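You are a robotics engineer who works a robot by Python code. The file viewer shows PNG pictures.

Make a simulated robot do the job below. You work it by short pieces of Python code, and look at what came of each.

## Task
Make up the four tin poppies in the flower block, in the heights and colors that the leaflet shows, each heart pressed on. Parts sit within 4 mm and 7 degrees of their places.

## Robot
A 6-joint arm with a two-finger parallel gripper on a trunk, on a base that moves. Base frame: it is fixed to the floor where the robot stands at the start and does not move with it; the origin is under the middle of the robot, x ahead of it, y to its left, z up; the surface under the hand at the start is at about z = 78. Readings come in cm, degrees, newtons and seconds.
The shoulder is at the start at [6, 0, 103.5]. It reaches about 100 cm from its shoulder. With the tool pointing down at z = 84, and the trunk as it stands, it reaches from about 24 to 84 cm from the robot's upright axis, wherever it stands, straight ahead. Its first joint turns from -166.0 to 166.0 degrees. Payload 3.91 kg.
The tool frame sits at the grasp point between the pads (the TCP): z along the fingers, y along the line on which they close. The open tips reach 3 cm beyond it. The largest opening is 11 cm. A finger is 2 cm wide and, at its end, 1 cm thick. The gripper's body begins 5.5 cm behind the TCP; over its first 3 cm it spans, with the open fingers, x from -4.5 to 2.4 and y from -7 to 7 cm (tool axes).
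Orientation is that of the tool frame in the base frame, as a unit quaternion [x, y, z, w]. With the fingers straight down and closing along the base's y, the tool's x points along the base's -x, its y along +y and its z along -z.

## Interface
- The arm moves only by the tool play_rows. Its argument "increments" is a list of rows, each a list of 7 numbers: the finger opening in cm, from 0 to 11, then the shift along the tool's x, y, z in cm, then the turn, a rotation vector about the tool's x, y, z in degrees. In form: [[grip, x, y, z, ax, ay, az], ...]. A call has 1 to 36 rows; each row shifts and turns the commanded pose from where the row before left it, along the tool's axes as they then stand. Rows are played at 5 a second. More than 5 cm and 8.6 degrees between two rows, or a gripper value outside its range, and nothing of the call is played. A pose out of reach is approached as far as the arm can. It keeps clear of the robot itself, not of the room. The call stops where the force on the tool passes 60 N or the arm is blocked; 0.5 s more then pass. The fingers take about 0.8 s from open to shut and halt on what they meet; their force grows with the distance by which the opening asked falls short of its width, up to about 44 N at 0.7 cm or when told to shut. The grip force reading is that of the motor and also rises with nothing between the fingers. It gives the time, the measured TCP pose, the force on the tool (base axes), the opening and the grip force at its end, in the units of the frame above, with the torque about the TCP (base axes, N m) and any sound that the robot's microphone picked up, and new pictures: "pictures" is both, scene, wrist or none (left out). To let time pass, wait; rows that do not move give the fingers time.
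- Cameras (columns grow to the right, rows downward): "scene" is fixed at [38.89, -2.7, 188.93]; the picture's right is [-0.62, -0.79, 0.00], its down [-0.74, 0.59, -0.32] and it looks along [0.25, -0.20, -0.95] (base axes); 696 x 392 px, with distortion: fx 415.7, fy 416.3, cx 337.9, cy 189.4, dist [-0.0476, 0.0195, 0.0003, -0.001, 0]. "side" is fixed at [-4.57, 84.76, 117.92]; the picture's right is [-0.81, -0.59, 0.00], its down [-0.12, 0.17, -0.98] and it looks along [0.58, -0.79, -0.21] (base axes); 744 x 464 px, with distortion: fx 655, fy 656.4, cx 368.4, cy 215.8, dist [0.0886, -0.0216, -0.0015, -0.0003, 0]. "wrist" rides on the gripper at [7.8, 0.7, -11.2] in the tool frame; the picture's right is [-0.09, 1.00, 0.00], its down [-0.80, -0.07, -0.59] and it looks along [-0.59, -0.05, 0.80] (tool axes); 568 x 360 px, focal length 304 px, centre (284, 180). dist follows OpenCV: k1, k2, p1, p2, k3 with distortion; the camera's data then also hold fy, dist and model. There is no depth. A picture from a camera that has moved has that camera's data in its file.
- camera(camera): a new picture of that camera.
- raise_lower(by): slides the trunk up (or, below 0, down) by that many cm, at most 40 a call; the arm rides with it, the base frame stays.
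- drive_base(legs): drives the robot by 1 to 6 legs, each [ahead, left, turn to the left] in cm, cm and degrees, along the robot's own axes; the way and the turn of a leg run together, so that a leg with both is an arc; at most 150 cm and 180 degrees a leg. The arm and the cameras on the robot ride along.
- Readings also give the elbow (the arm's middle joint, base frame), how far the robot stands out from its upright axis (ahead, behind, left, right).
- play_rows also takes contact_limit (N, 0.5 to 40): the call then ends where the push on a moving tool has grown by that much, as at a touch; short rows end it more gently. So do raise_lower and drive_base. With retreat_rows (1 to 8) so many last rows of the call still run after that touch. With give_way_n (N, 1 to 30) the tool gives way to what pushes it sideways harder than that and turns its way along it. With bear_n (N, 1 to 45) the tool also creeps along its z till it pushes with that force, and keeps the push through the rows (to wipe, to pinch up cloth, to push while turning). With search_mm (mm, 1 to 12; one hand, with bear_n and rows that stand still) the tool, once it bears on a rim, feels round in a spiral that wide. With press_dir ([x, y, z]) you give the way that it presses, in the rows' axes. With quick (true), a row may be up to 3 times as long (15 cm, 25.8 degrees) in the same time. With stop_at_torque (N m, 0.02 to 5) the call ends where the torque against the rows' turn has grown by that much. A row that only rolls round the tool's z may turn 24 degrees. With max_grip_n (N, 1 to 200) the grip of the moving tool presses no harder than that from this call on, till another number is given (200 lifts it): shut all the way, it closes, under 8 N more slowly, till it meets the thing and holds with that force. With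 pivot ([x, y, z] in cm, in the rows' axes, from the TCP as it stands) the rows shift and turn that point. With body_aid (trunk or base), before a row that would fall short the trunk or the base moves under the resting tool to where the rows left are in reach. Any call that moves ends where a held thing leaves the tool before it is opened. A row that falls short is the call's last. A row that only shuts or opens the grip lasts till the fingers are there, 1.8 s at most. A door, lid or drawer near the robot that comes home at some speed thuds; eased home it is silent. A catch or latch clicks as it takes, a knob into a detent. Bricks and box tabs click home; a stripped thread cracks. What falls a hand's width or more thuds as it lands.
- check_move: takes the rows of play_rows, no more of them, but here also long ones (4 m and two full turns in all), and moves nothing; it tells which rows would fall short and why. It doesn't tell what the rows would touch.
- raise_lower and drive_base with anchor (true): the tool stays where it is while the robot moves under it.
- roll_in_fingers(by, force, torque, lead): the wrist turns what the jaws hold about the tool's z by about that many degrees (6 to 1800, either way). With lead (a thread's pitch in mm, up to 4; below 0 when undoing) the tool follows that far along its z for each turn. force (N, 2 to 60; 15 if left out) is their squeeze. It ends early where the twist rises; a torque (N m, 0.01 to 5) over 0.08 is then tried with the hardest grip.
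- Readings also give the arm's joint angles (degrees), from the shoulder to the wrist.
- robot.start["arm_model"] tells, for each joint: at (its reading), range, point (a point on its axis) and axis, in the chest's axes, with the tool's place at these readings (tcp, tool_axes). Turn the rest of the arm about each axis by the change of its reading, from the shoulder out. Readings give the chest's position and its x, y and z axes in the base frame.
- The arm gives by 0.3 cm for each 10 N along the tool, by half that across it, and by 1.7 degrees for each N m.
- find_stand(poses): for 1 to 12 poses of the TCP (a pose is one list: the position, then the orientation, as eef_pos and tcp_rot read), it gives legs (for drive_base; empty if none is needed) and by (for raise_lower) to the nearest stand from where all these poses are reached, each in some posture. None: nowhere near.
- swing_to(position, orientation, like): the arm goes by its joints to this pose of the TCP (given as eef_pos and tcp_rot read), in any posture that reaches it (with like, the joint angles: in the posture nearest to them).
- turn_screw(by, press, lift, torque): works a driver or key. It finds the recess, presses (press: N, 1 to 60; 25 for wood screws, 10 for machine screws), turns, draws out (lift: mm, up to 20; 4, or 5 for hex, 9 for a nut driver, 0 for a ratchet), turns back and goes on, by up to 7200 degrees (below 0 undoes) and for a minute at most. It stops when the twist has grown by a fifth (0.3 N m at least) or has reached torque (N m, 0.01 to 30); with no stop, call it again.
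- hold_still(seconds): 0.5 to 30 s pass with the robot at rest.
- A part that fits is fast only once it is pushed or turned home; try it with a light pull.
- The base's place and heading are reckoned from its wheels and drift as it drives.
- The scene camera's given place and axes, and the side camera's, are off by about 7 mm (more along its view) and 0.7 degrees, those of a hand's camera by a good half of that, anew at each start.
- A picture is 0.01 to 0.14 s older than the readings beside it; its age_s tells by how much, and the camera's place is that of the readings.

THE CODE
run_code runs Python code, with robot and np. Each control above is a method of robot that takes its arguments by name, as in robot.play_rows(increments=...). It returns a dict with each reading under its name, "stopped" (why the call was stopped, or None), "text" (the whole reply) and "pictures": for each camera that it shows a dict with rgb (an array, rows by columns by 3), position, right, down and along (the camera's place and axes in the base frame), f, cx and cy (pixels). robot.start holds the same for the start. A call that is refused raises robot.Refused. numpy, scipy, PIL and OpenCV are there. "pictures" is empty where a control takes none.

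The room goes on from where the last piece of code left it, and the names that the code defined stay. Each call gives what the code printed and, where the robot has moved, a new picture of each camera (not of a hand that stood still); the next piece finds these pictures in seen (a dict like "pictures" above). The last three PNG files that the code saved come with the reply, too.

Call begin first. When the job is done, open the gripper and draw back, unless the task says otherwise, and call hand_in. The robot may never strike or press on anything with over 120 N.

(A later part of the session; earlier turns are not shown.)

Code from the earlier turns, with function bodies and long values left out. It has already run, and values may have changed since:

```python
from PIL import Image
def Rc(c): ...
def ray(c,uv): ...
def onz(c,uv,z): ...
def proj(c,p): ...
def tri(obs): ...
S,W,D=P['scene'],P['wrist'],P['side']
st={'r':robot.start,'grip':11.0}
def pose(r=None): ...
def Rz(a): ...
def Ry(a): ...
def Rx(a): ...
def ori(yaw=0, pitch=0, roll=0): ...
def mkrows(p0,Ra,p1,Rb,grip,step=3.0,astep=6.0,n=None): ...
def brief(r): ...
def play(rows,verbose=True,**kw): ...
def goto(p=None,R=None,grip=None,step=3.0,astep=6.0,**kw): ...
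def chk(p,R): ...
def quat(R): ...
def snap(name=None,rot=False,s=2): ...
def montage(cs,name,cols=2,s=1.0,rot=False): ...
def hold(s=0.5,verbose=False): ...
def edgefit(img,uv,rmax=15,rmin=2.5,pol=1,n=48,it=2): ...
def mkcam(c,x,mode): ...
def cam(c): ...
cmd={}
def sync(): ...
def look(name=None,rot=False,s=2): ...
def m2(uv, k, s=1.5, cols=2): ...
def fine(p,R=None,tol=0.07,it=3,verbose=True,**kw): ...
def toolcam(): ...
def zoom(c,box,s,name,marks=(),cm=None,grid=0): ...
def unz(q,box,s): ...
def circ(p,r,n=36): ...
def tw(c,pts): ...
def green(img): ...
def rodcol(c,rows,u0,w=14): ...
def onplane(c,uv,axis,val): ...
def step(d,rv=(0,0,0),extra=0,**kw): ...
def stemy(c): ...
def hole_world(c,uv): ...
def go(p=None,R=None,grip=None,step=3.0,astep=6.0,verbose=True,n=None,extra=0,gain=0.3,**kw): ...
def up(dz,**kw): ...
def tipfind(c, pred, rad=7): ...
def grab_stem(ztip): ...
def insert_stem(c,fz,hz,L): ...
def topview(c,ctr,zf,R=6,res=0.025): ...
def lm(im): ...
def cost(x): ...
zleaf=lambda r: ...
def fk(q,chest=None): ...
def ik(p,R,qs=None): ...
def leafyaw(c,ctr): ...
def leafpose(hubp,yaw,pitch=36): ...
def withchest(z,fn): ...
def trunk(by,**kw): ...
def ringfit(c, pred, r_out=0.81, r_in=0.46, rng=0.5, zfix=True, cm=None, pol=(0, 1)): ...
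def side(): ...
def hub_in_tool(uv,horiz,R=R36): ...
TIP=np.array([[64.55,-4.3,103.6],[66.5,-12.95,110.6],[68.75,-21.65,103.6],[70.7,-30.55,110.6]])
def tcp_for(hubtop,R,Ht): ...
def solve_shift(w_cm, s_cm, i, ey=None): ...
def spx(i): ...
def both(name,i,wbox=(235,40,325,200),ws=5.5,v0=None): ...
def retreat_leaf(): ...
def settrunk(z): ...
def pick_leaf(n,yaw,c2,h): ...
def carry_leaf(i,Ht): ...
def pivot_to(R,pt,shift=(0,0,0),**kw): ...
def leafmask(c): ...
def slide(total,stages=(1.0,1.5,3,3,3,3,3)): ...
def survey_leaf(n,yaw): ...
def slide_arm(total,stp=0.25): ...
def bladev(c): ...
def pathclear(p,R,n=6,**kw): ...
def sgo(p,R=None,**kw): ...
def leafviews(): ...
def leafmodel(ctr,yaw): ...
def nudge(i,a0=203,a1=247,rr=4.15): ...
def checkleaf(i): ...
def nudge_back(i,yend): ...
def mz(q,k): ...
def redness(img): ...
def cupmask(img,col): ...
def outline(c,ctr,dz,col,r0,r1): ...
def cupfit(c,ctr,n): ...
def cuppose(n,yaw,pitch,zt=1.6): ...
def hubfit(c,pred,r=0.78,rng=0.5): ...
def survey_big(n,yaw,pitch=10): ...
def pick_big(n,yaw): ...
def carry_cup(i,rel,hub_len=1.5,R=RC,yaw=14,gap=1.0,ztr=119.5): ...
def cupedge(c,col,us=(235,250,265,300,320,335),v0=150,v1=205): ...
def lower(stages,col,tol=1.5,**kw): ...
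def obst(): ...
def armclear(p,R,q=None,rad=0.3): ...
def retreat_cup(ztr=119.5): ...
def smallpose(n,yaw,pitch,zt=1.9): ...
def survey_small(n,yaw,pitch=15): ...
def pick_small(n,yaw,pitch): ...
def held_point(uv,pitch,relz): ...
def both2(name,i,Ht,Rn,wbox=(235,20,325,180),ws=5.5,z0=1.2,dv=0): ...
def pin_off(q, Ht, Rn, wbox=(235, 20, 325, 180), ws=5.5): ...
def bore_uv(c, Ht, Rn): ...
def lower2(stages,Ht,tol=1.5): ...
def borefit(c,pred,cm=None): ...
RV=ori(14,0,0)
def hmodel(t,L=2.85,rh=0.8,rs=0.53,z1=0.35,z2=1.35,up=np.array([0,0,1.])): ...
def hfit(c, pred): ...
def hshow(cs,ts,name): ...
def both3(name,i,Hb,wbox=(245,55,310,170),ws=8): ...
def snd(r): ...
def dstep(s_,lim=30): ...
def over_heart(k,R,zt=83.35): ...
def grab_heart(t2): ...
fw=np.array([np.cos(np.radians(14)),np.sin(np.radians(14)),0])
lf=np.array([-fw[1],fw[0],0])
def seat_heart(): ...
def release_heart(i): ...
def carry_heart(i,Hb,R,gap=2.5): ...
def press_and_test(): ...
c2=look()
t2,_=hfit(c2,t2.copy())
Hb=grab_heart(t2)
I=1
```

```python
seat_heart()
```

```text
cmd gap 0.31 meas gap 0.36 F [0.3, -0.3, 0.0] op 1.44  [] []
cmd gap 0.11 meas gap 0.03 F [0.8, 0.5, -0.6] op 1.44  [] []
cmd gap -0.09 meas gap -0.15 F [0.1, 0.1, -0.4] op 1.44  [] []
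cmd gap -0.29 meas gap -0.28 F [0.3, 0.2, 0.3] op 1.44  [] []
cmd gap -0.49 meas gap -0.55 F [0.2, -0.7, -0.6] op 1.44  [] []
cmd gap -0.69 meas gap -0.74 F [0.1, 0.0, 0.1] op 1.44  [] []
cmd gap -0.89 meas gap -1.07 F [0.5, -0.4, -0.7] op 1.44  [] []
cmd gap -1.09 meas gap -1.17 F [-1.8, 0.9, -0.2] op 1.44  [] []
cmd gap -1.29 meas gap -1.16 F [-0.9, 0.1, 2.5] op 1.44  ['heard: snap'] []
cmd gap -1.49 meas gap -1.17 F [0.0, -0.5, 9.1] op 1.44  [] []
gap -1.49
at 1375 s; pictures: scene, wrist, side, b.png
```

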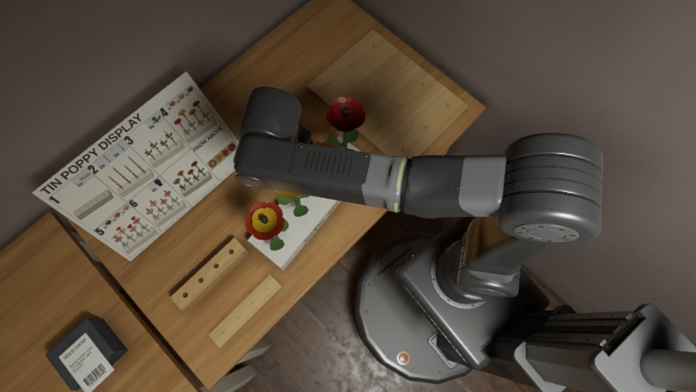

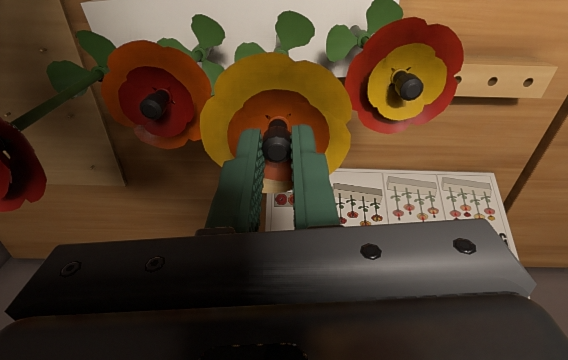

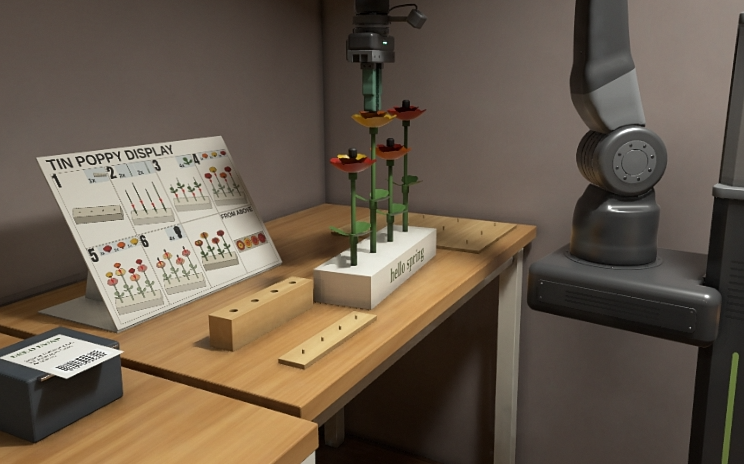

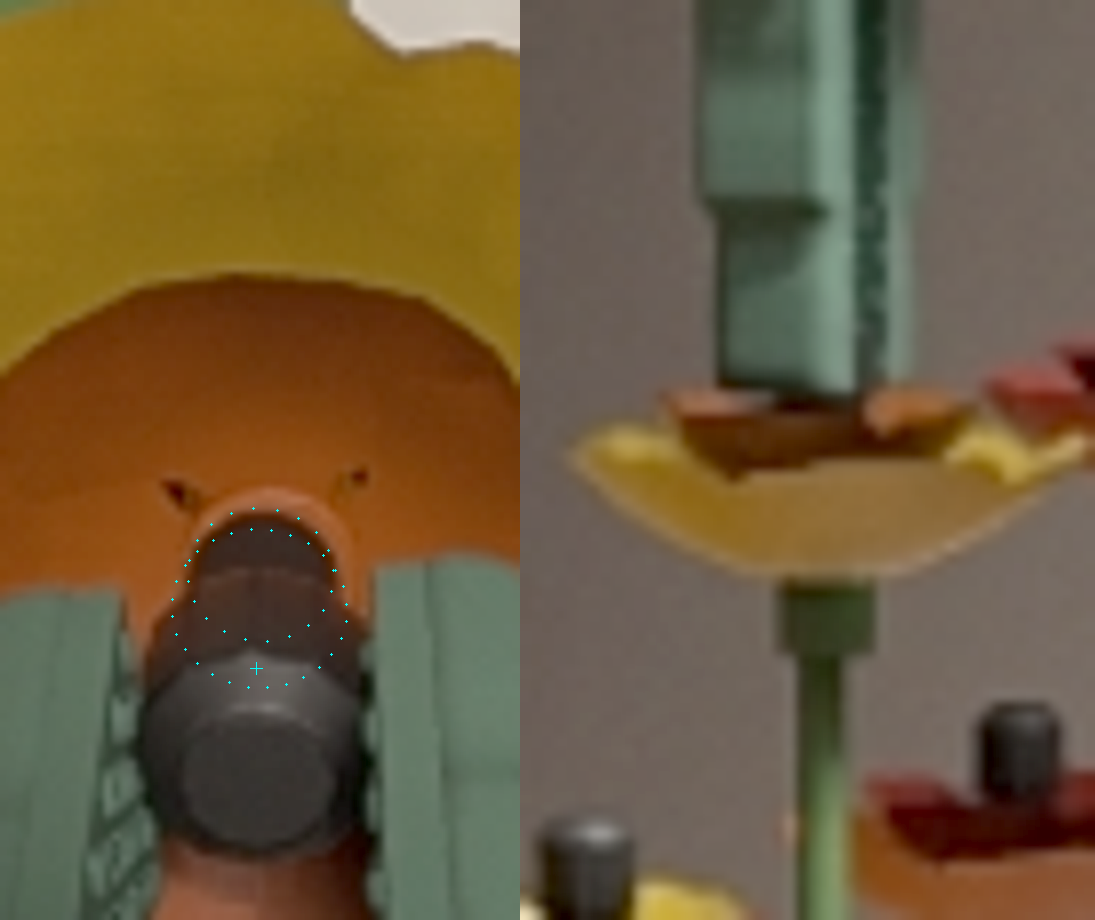

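```python
press_and_test()
```

```text
cmd gap -1.57 meas gap -1.17 F [0.3, -0.1, 10.2] op 1.44  [] []
cmd gap -1.65 meas gap -1.17 F [-0.3, 0.4, 9.8] op 1.44  [] []
cmd gap -1.73 meas gap -1.17 F [0.6, 0.2, 13.3] op 1.44  [] []
gap -1.73
cmd gap -1.33 meas gap -1.17 F [0.0, 0.7, 6.0] op 1.44  [] []
cmd gap -1.03 meas gap -1.09 F [0.2, -0.3, -0.7] op 1.44  [] []
gap -1.03
cmd gap -1.16 meas gap -1.12 F [-0.3, 0.0, 0.2] op 1.44  [] []
cmd gap -1.29 meas gap -1.13 F [-0.2, 0.3, 4.2] op 1.44  [] []
gap -1.29
at 1384 s; pictures: scene, wrist, side, d.png
```

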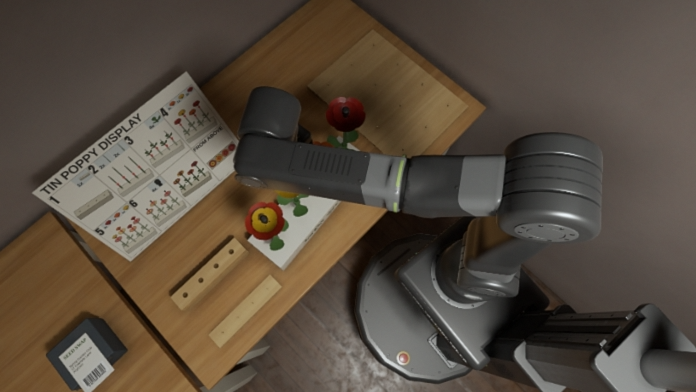

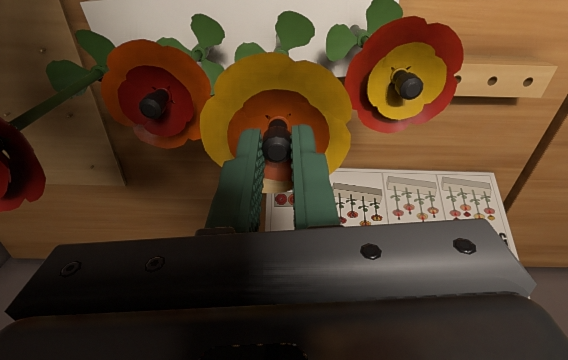

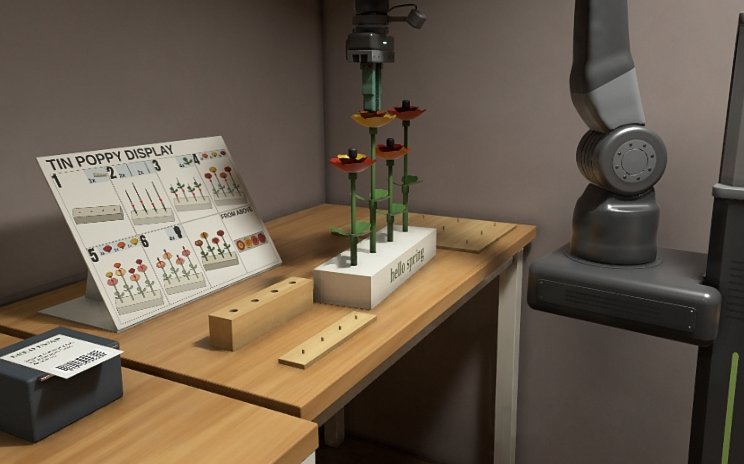

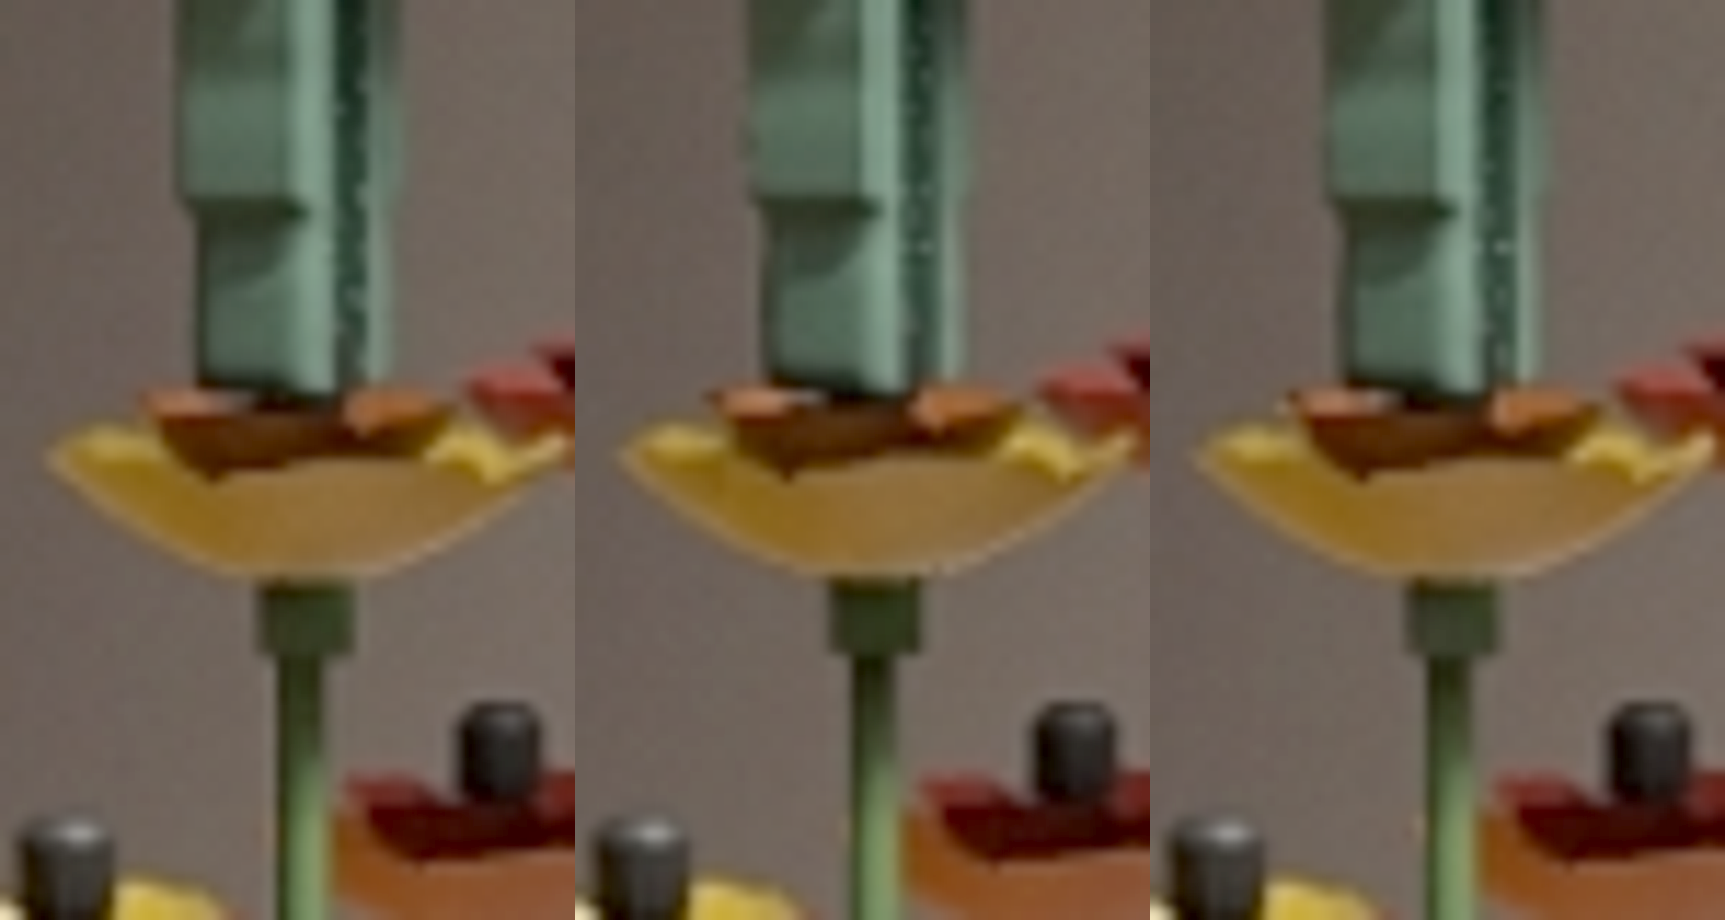

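```python
both3('a.png',I,Hb); dstep(-0.5,6); both3('b.png',I,Hb)
for n in range(7):
    F=dstep(0.13,8)
    if F[2]>2.5: break
both3('c.png',I,Hb)
import os
ims=[np.array(Image.open(n))[:,520:] for n in ('a.png','b.png','c.png')]
for n in ('a.png','b.png','c.png'): os.remove(n)
Image.fromarray(np.hstack(ims)).save('d.png')
```

```text
gap -1.29
cmd gap -0.79 meas gap -0.92 F [0.2, -0.3, -0.4] op 1.44  [] []
gap -0.79
cmd gap -0.92 meas gap -1.03 F [0.2, -0.2, -1.2] op 1.44  [] []
cmd gap -1.05 meas gap -1.06 F [-0.1, -0.3, -0.6] op 1.44  [] []
cmd gap -1.18 meas gap -1.27 F [-1.0, -0.2, 1.0] op 1.44  [] []
cmd gap -1.31 meas gap -1.27 F [0.3, 0.0, 3.7] op 1.44  [] []
gap -1.31
at 1392 s; pictures: scene, wrist, side, d.png
```

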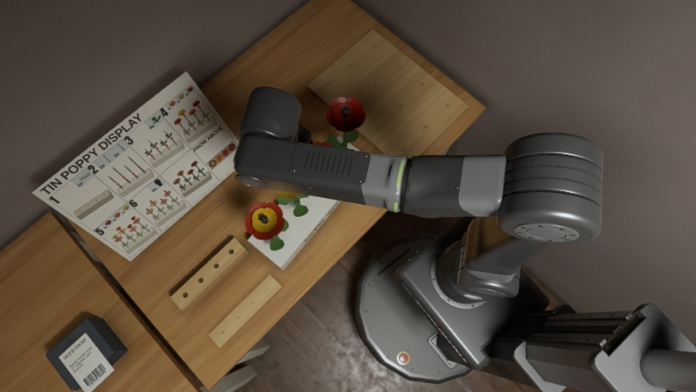

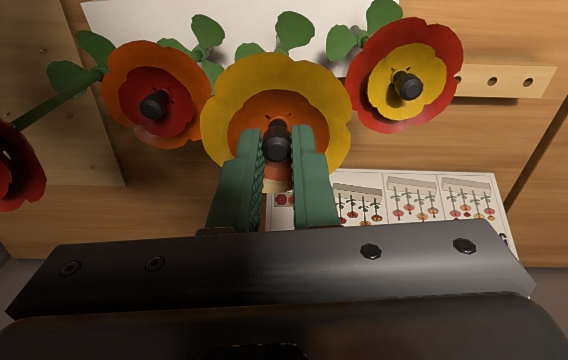

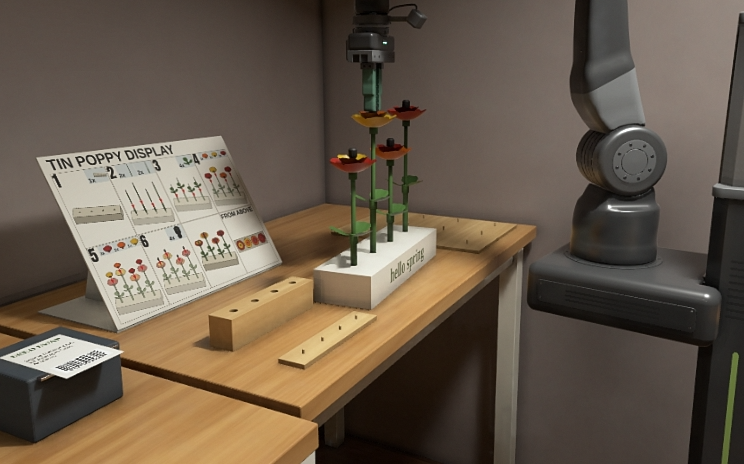

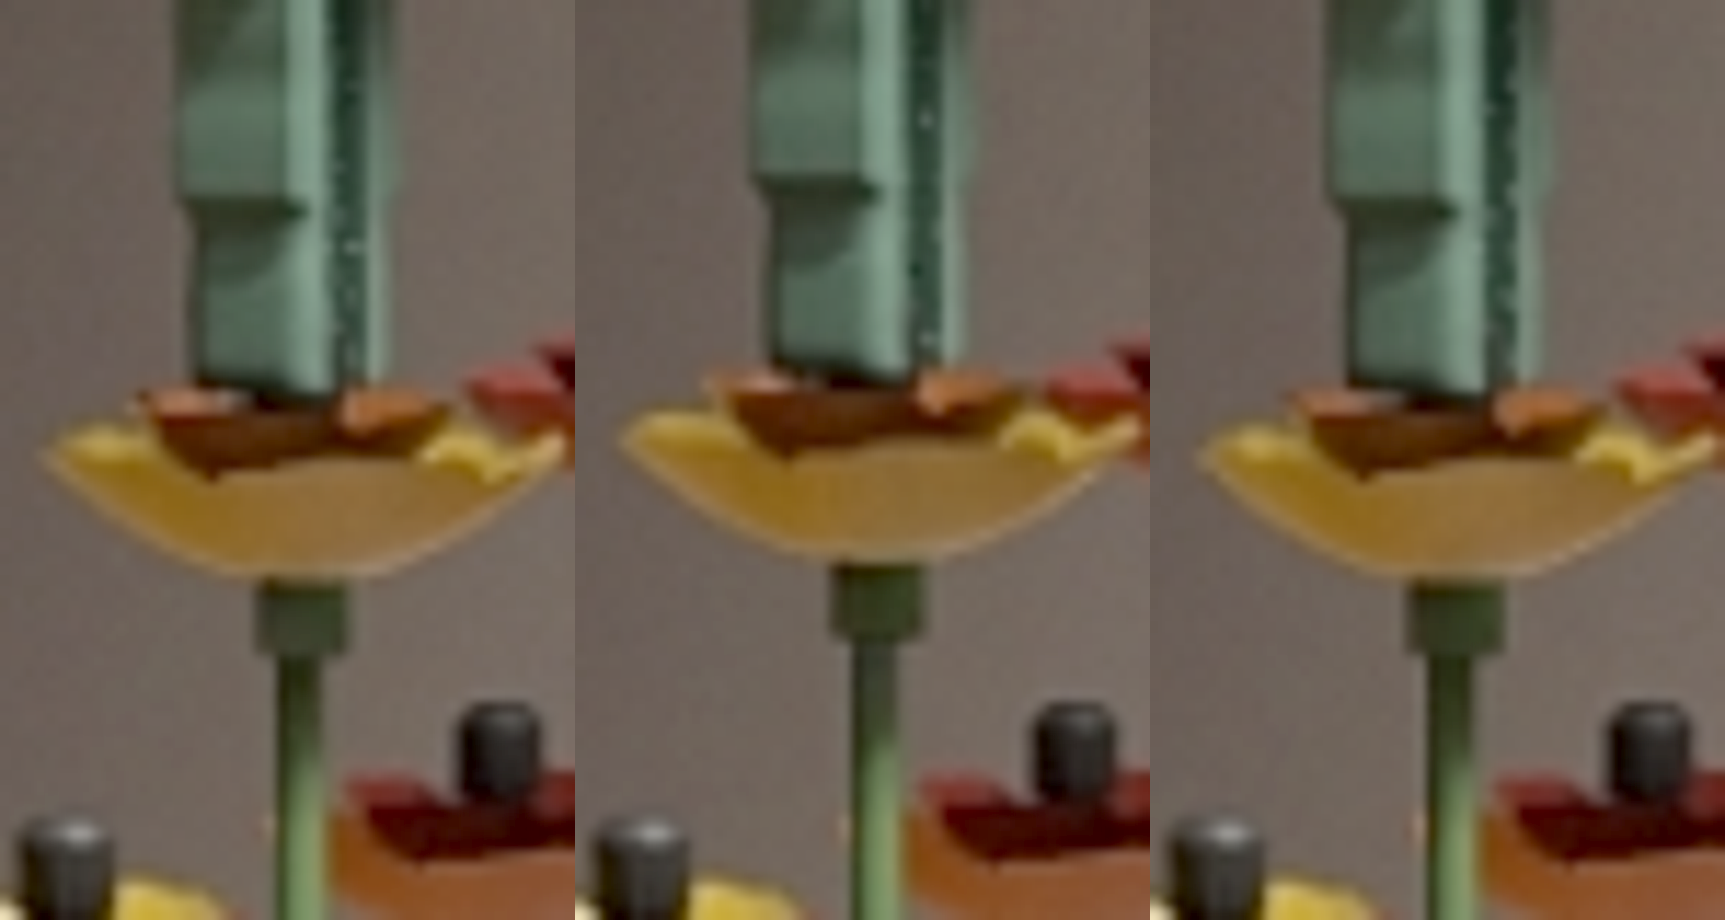

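```python
release_heart(1); trunk(3); sgo([66,-17,122],RV,grip=3); go(grip=11,extra=4)
sgo([64,-18.5,124],ori(14,10,0)); top=look()
sgo([52,-21.5,122],ori(14,25,0)); fr=look()
sgo([48,-22.5,112],ori(14,38,0)); fr2=look()
for n in ('a.png','b.png'): os.remove(n)
ims=[np.array(Image.fromarray(c['rgb']).rotate(180).resize((1136,720),Image.BICUBIC))[220:] for c in (top,fr,fr2)]
Image.fromarray((255*(np.vstack(ims)/255.)**0.8).astype(np.uint8)).save('e.png')
im=zoom(side(),(300,85,460,320),5,None); Image.fromarray((255*(im/255.)**0.75).astype(np.uint8)).save('f.png')
```

```text
cmd gap -1.17 meas gap -1.26 F [-0.1, 0.7, 2.1] op 1.44  [] []
t1394 p [ 66.63 -12.88 113.67] err [-0.01  0.16 -0.14] [0.09 0.24 0.14] F [ 0.3 -0.1  0.1] op 2.03 0.0  
gap -1.17
t1396 p [ 66.82 -12.89 116.79] err [ 0.18  0.15 -0.02] [0.09 0.24 0.14] F [-0.3  0.8  0.2] op 2.03 0.2  
gap 1.82
trunk 3 p [ 66.82 -12.98 119.75] err [ 0.12  0.01 -0.05] F [0.6, -0.3, -0.4] chest [23.02, -35.36, 105.39] 
t1399 p [ 65.84 -16.79 121.86] err [-0.16  0.21 -0.14] [0.07 0.36 0.14] F [-0.8  0.  -0.3] op 3.02 0.1  
t1401 p [ 65.84 -16.8  121.9 ] err [-0.11  0.14 -0.06] [-0.06  0.46  0.14] F [-0.5  0.9  0.3] op 10.99 0.1  
t1402 p [ 63.96 -18.46 124.16] err [-0.04  0.04  0.16] [ 0.03  0.18 -0.04] F [-0.3 -0.8 -0.2] op 10.99 0.1  
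t1404 p [ 51.83 -21.55 122.05] err [-0.17 -0.05  0.05] [ 0.22 -0.11 -0.07] F [ 0.7  0.2 -0.2] op 10.99 0.0  
t1406 p [ 48.24 -22.33 111.85] err [ 0.24  0.17 -0.15] [ 0.01 -0.    0.1 ] F [-0.7  0.3  0. ] op 10.99 0.0
at 1407 s; pictures: scene, wrist, side, e.png, f.png
```

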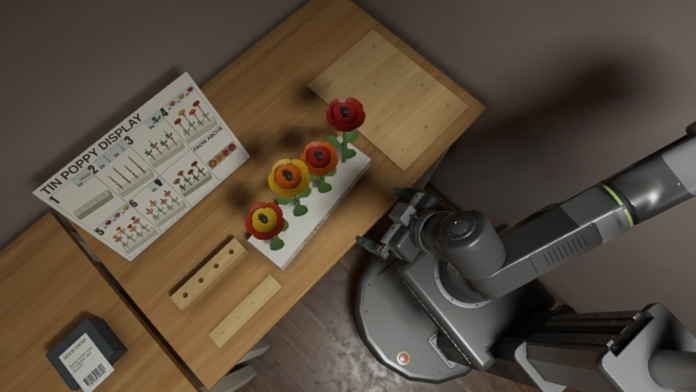

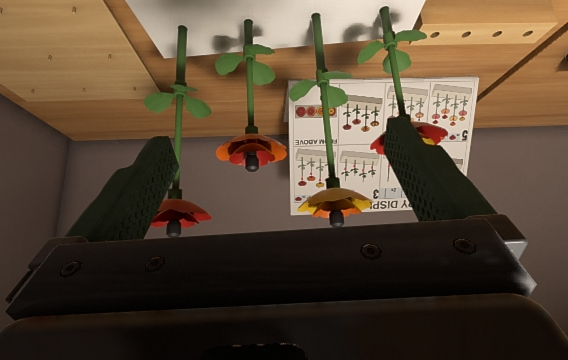

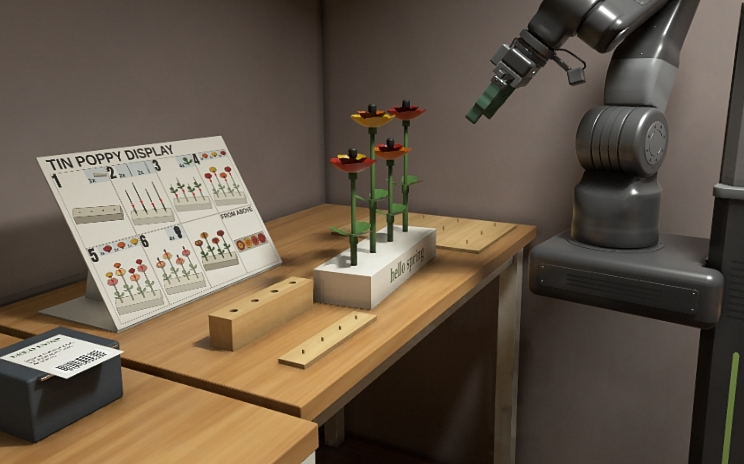

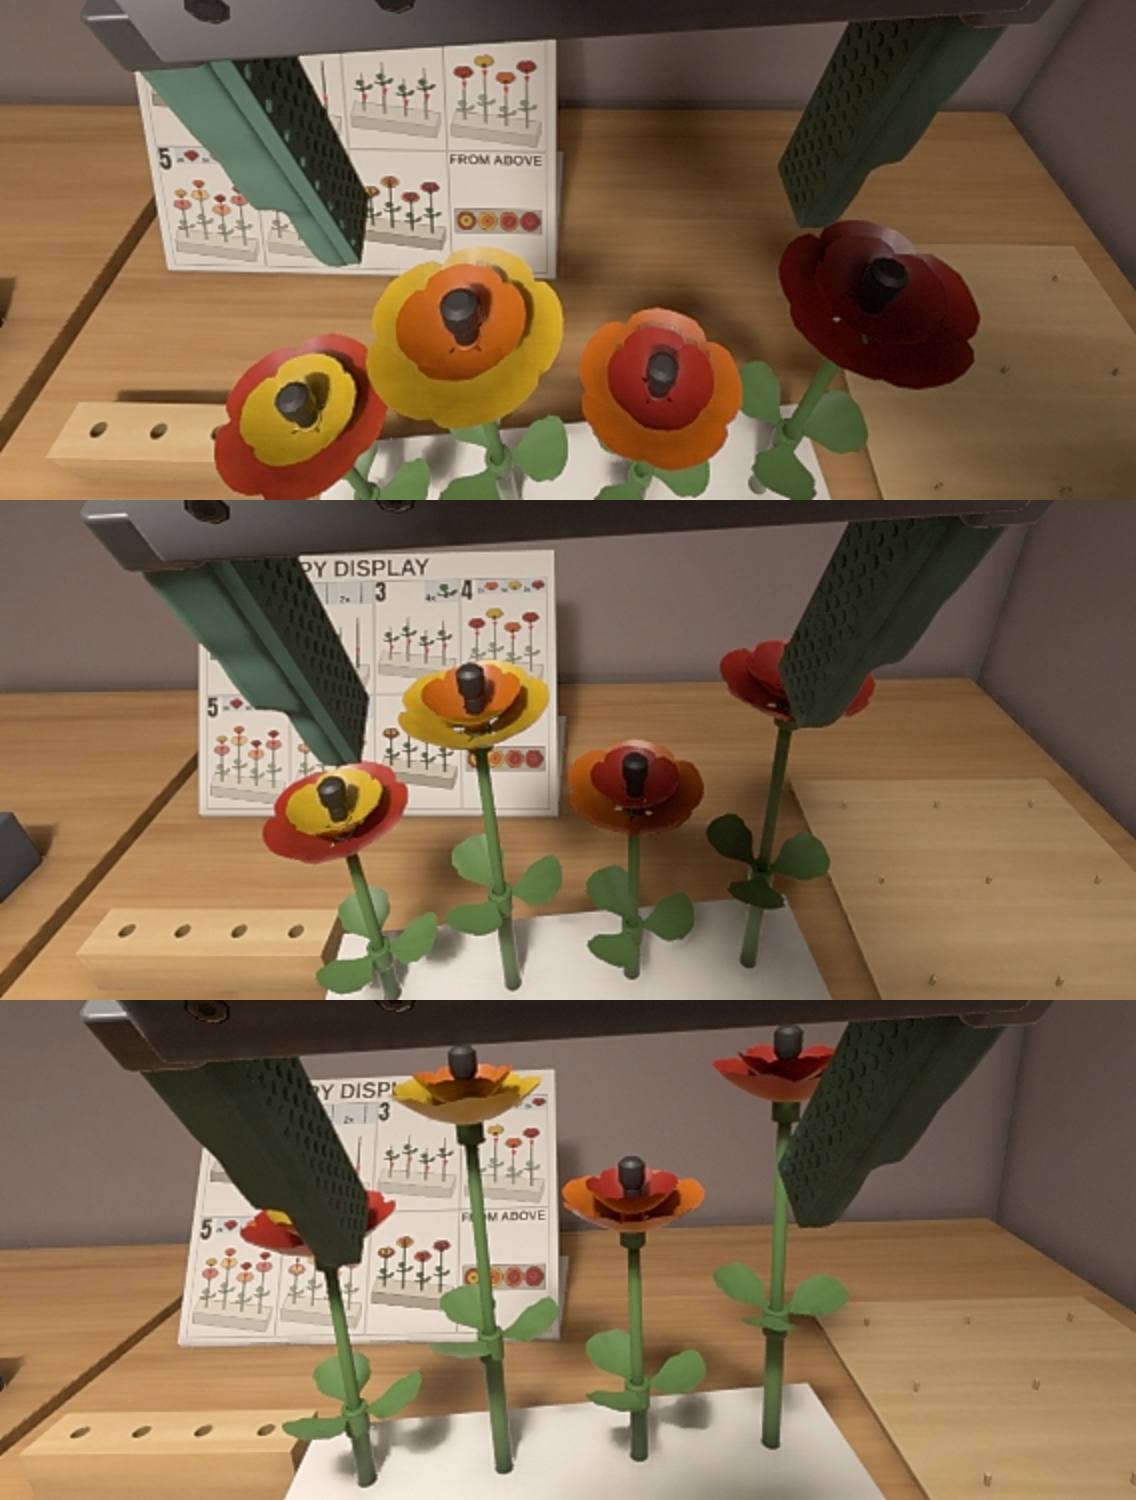

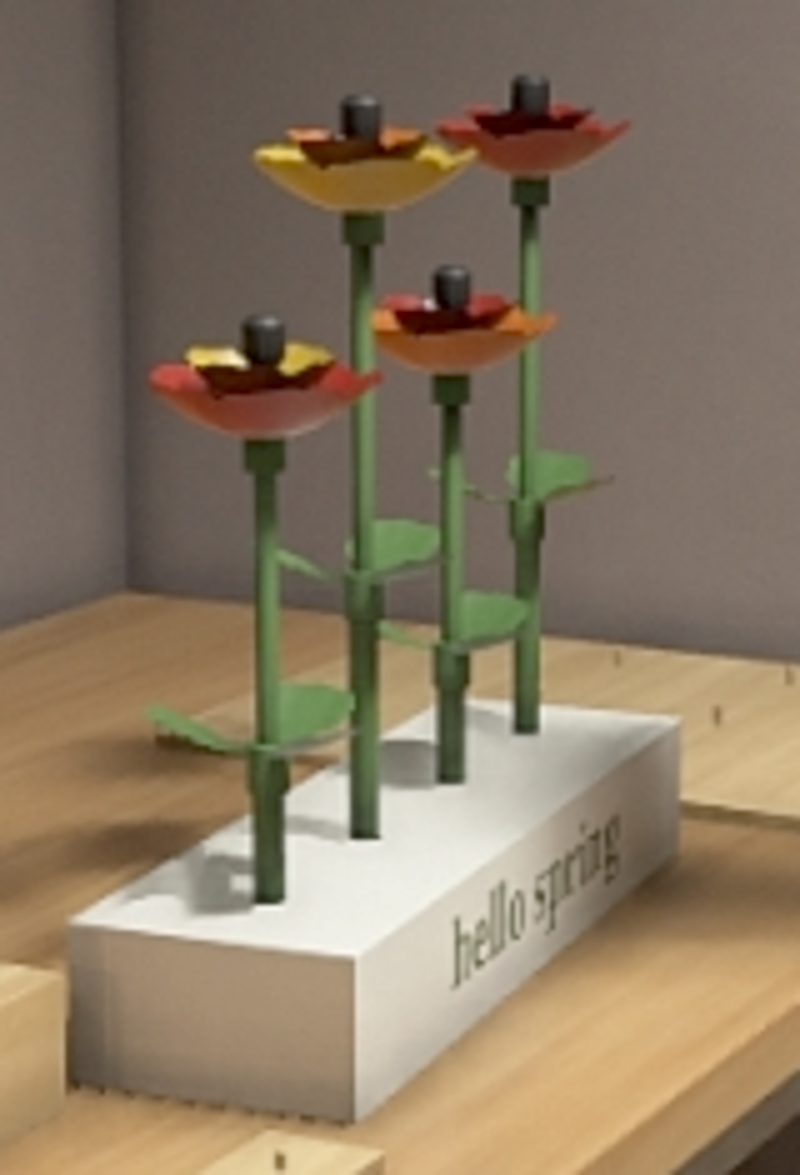

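```python
print(st['r']['elbow'], st['r']['text'].split('stands out')[1][:40])
for n in ('e.png','f.png'): os.remove(n)
a=np.array(Image.fromarray(top['rgb']).rotate(180).crop((222,110,282,240)).resize((480,1040),Image.BICUBIC))
d=side()
def lean(c,cm,i,zs):
    # green centre of the stem across the picture at given heights, as cm off the upright through the nominal place
    from scipy.ndimage import map_coordinates
    rgb=c['rgb'].astype(float); G=rgb[...,1]/(rgb[...,0]+1); out=[]
    v=TIP[i][:2]-cm['position'][:2]; v/=np.linalg.norm(v); rs=np.array([v[1],-v[0],0]); s=np.linspace(-1.1,1.1,89)
    for z in zs:
        u=proj(cm,np.array([*TIP[i][:2],z])+s[:,None]*rs); g=map_coordinates(G,[u[:,1],u[:,0]],order=1)
        w=np.clip((g-1.0)/0.15,0,1); out.append(round(float((w*s).sum()/max(w.sum(),1e-6)),2))
    return out
for i in range(4):
    zs=[85.3,86.0,TIP[i][2]-5.5,TIP[i][2]-4.5]
    print(i,'front',lean(fr2,cam(fr2),i,zs))
M=[np.array([[*TIP[i][:2],z] for z in np.arange(84.2,TIP[i][2]+2,1.0)]) for i in range(4)]
Dd=dict(D); b=zoom(d,(320,90,440,280),5.5,None,[proj(D,m)+[3.5,1] for m in M])[:1040]
Image.fromarray(np.hstack([a,b])).save('a.png')
zoom(fr2,(140,0,450,240),4,'b.png',M);
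```

```text
[24.79, -56.59, 142.8] : [29.2, 28.0, 28.0, 28.7]
chest positio
0 front [-0.18, -0.14, -0.27, 0.0]
1 front [-0.23, -0.23, -0.33, -0.35]
2 front [0.09, 0.15, 0.02, 0.02]
3 front [-0.33, -0.36, -0.23, 0.12]
at 1407 s; pictures: a.png, b.png
```

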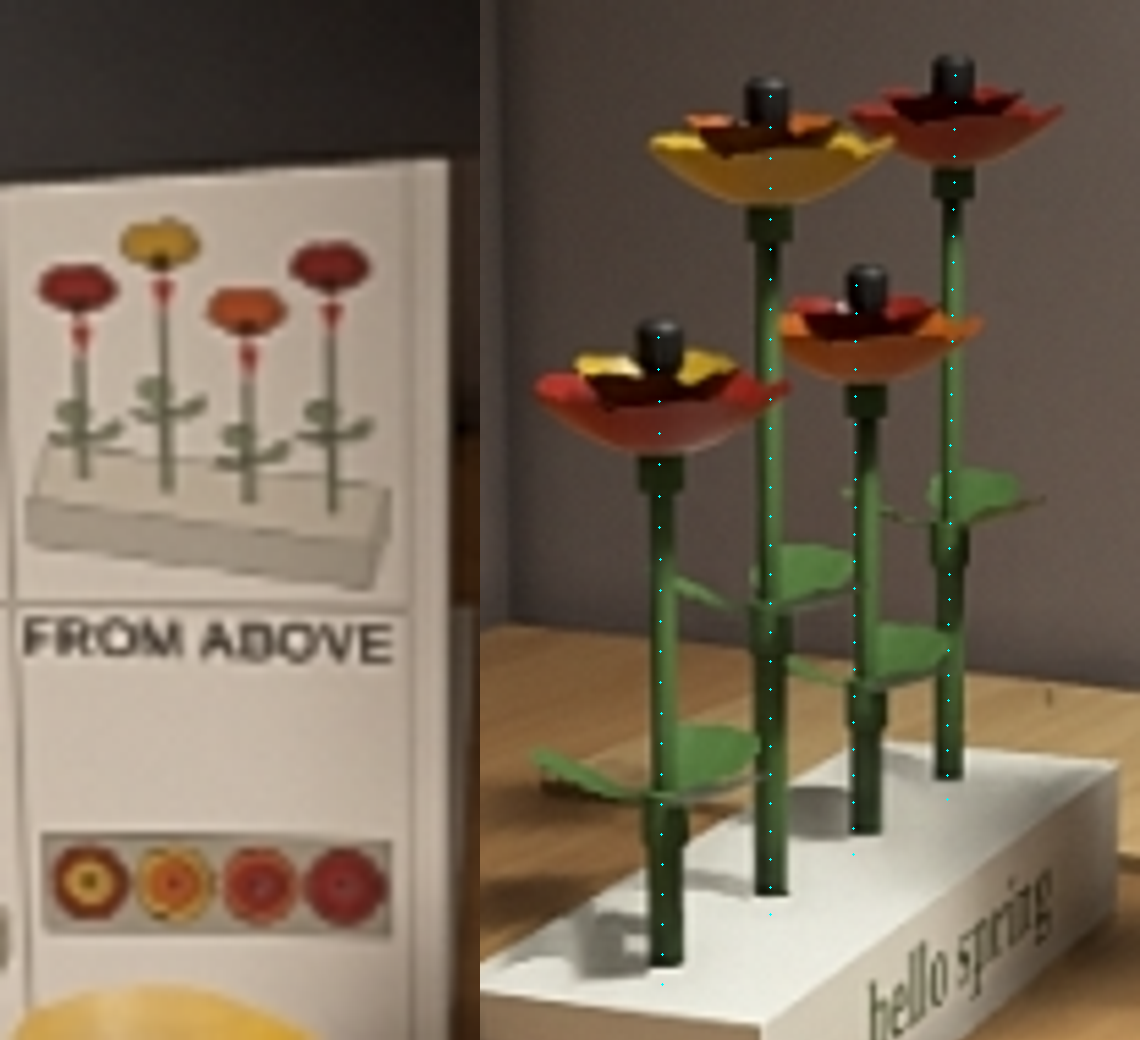

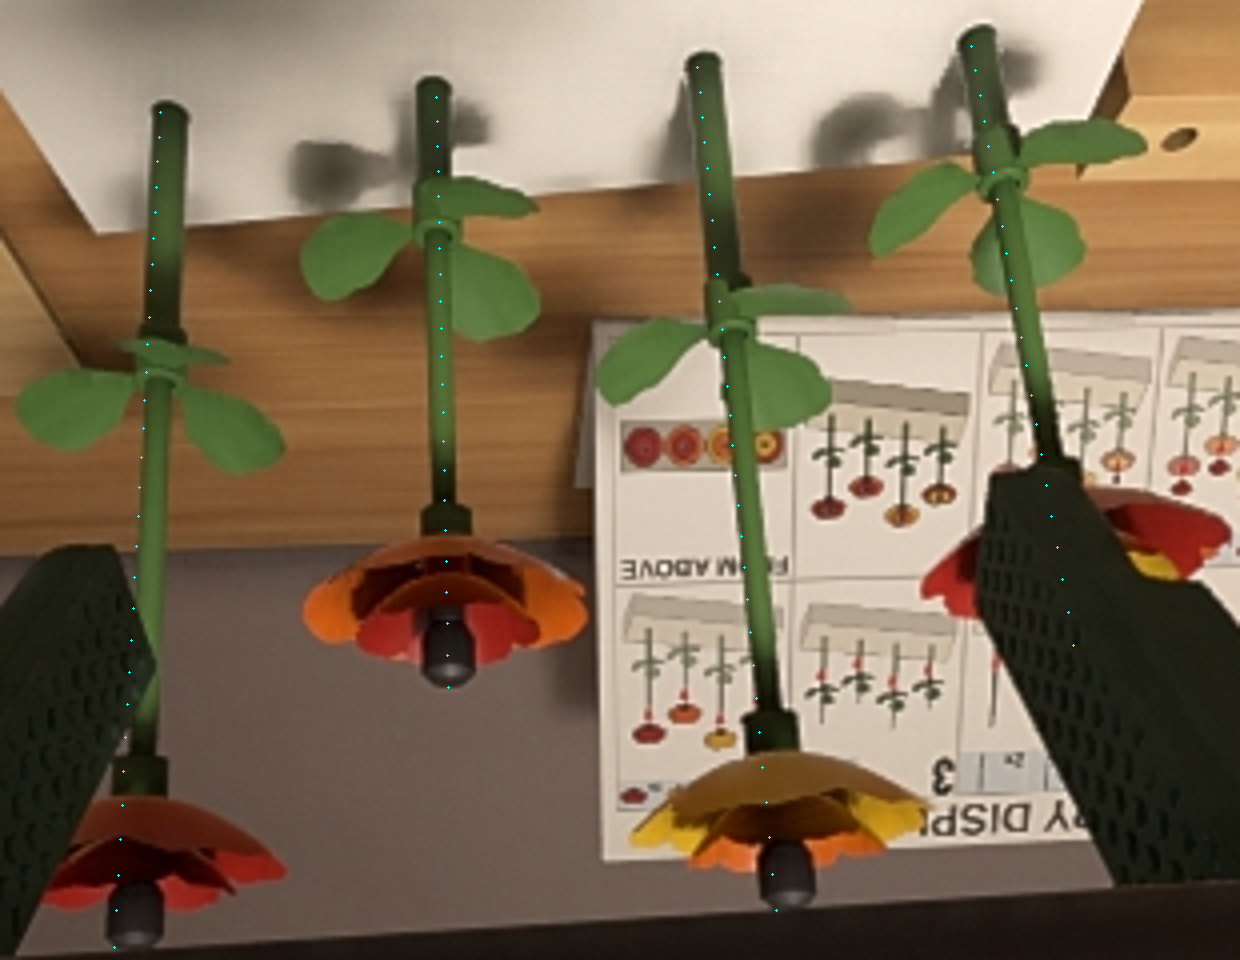

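Request:
hand_in()

```text
Handed in.
```

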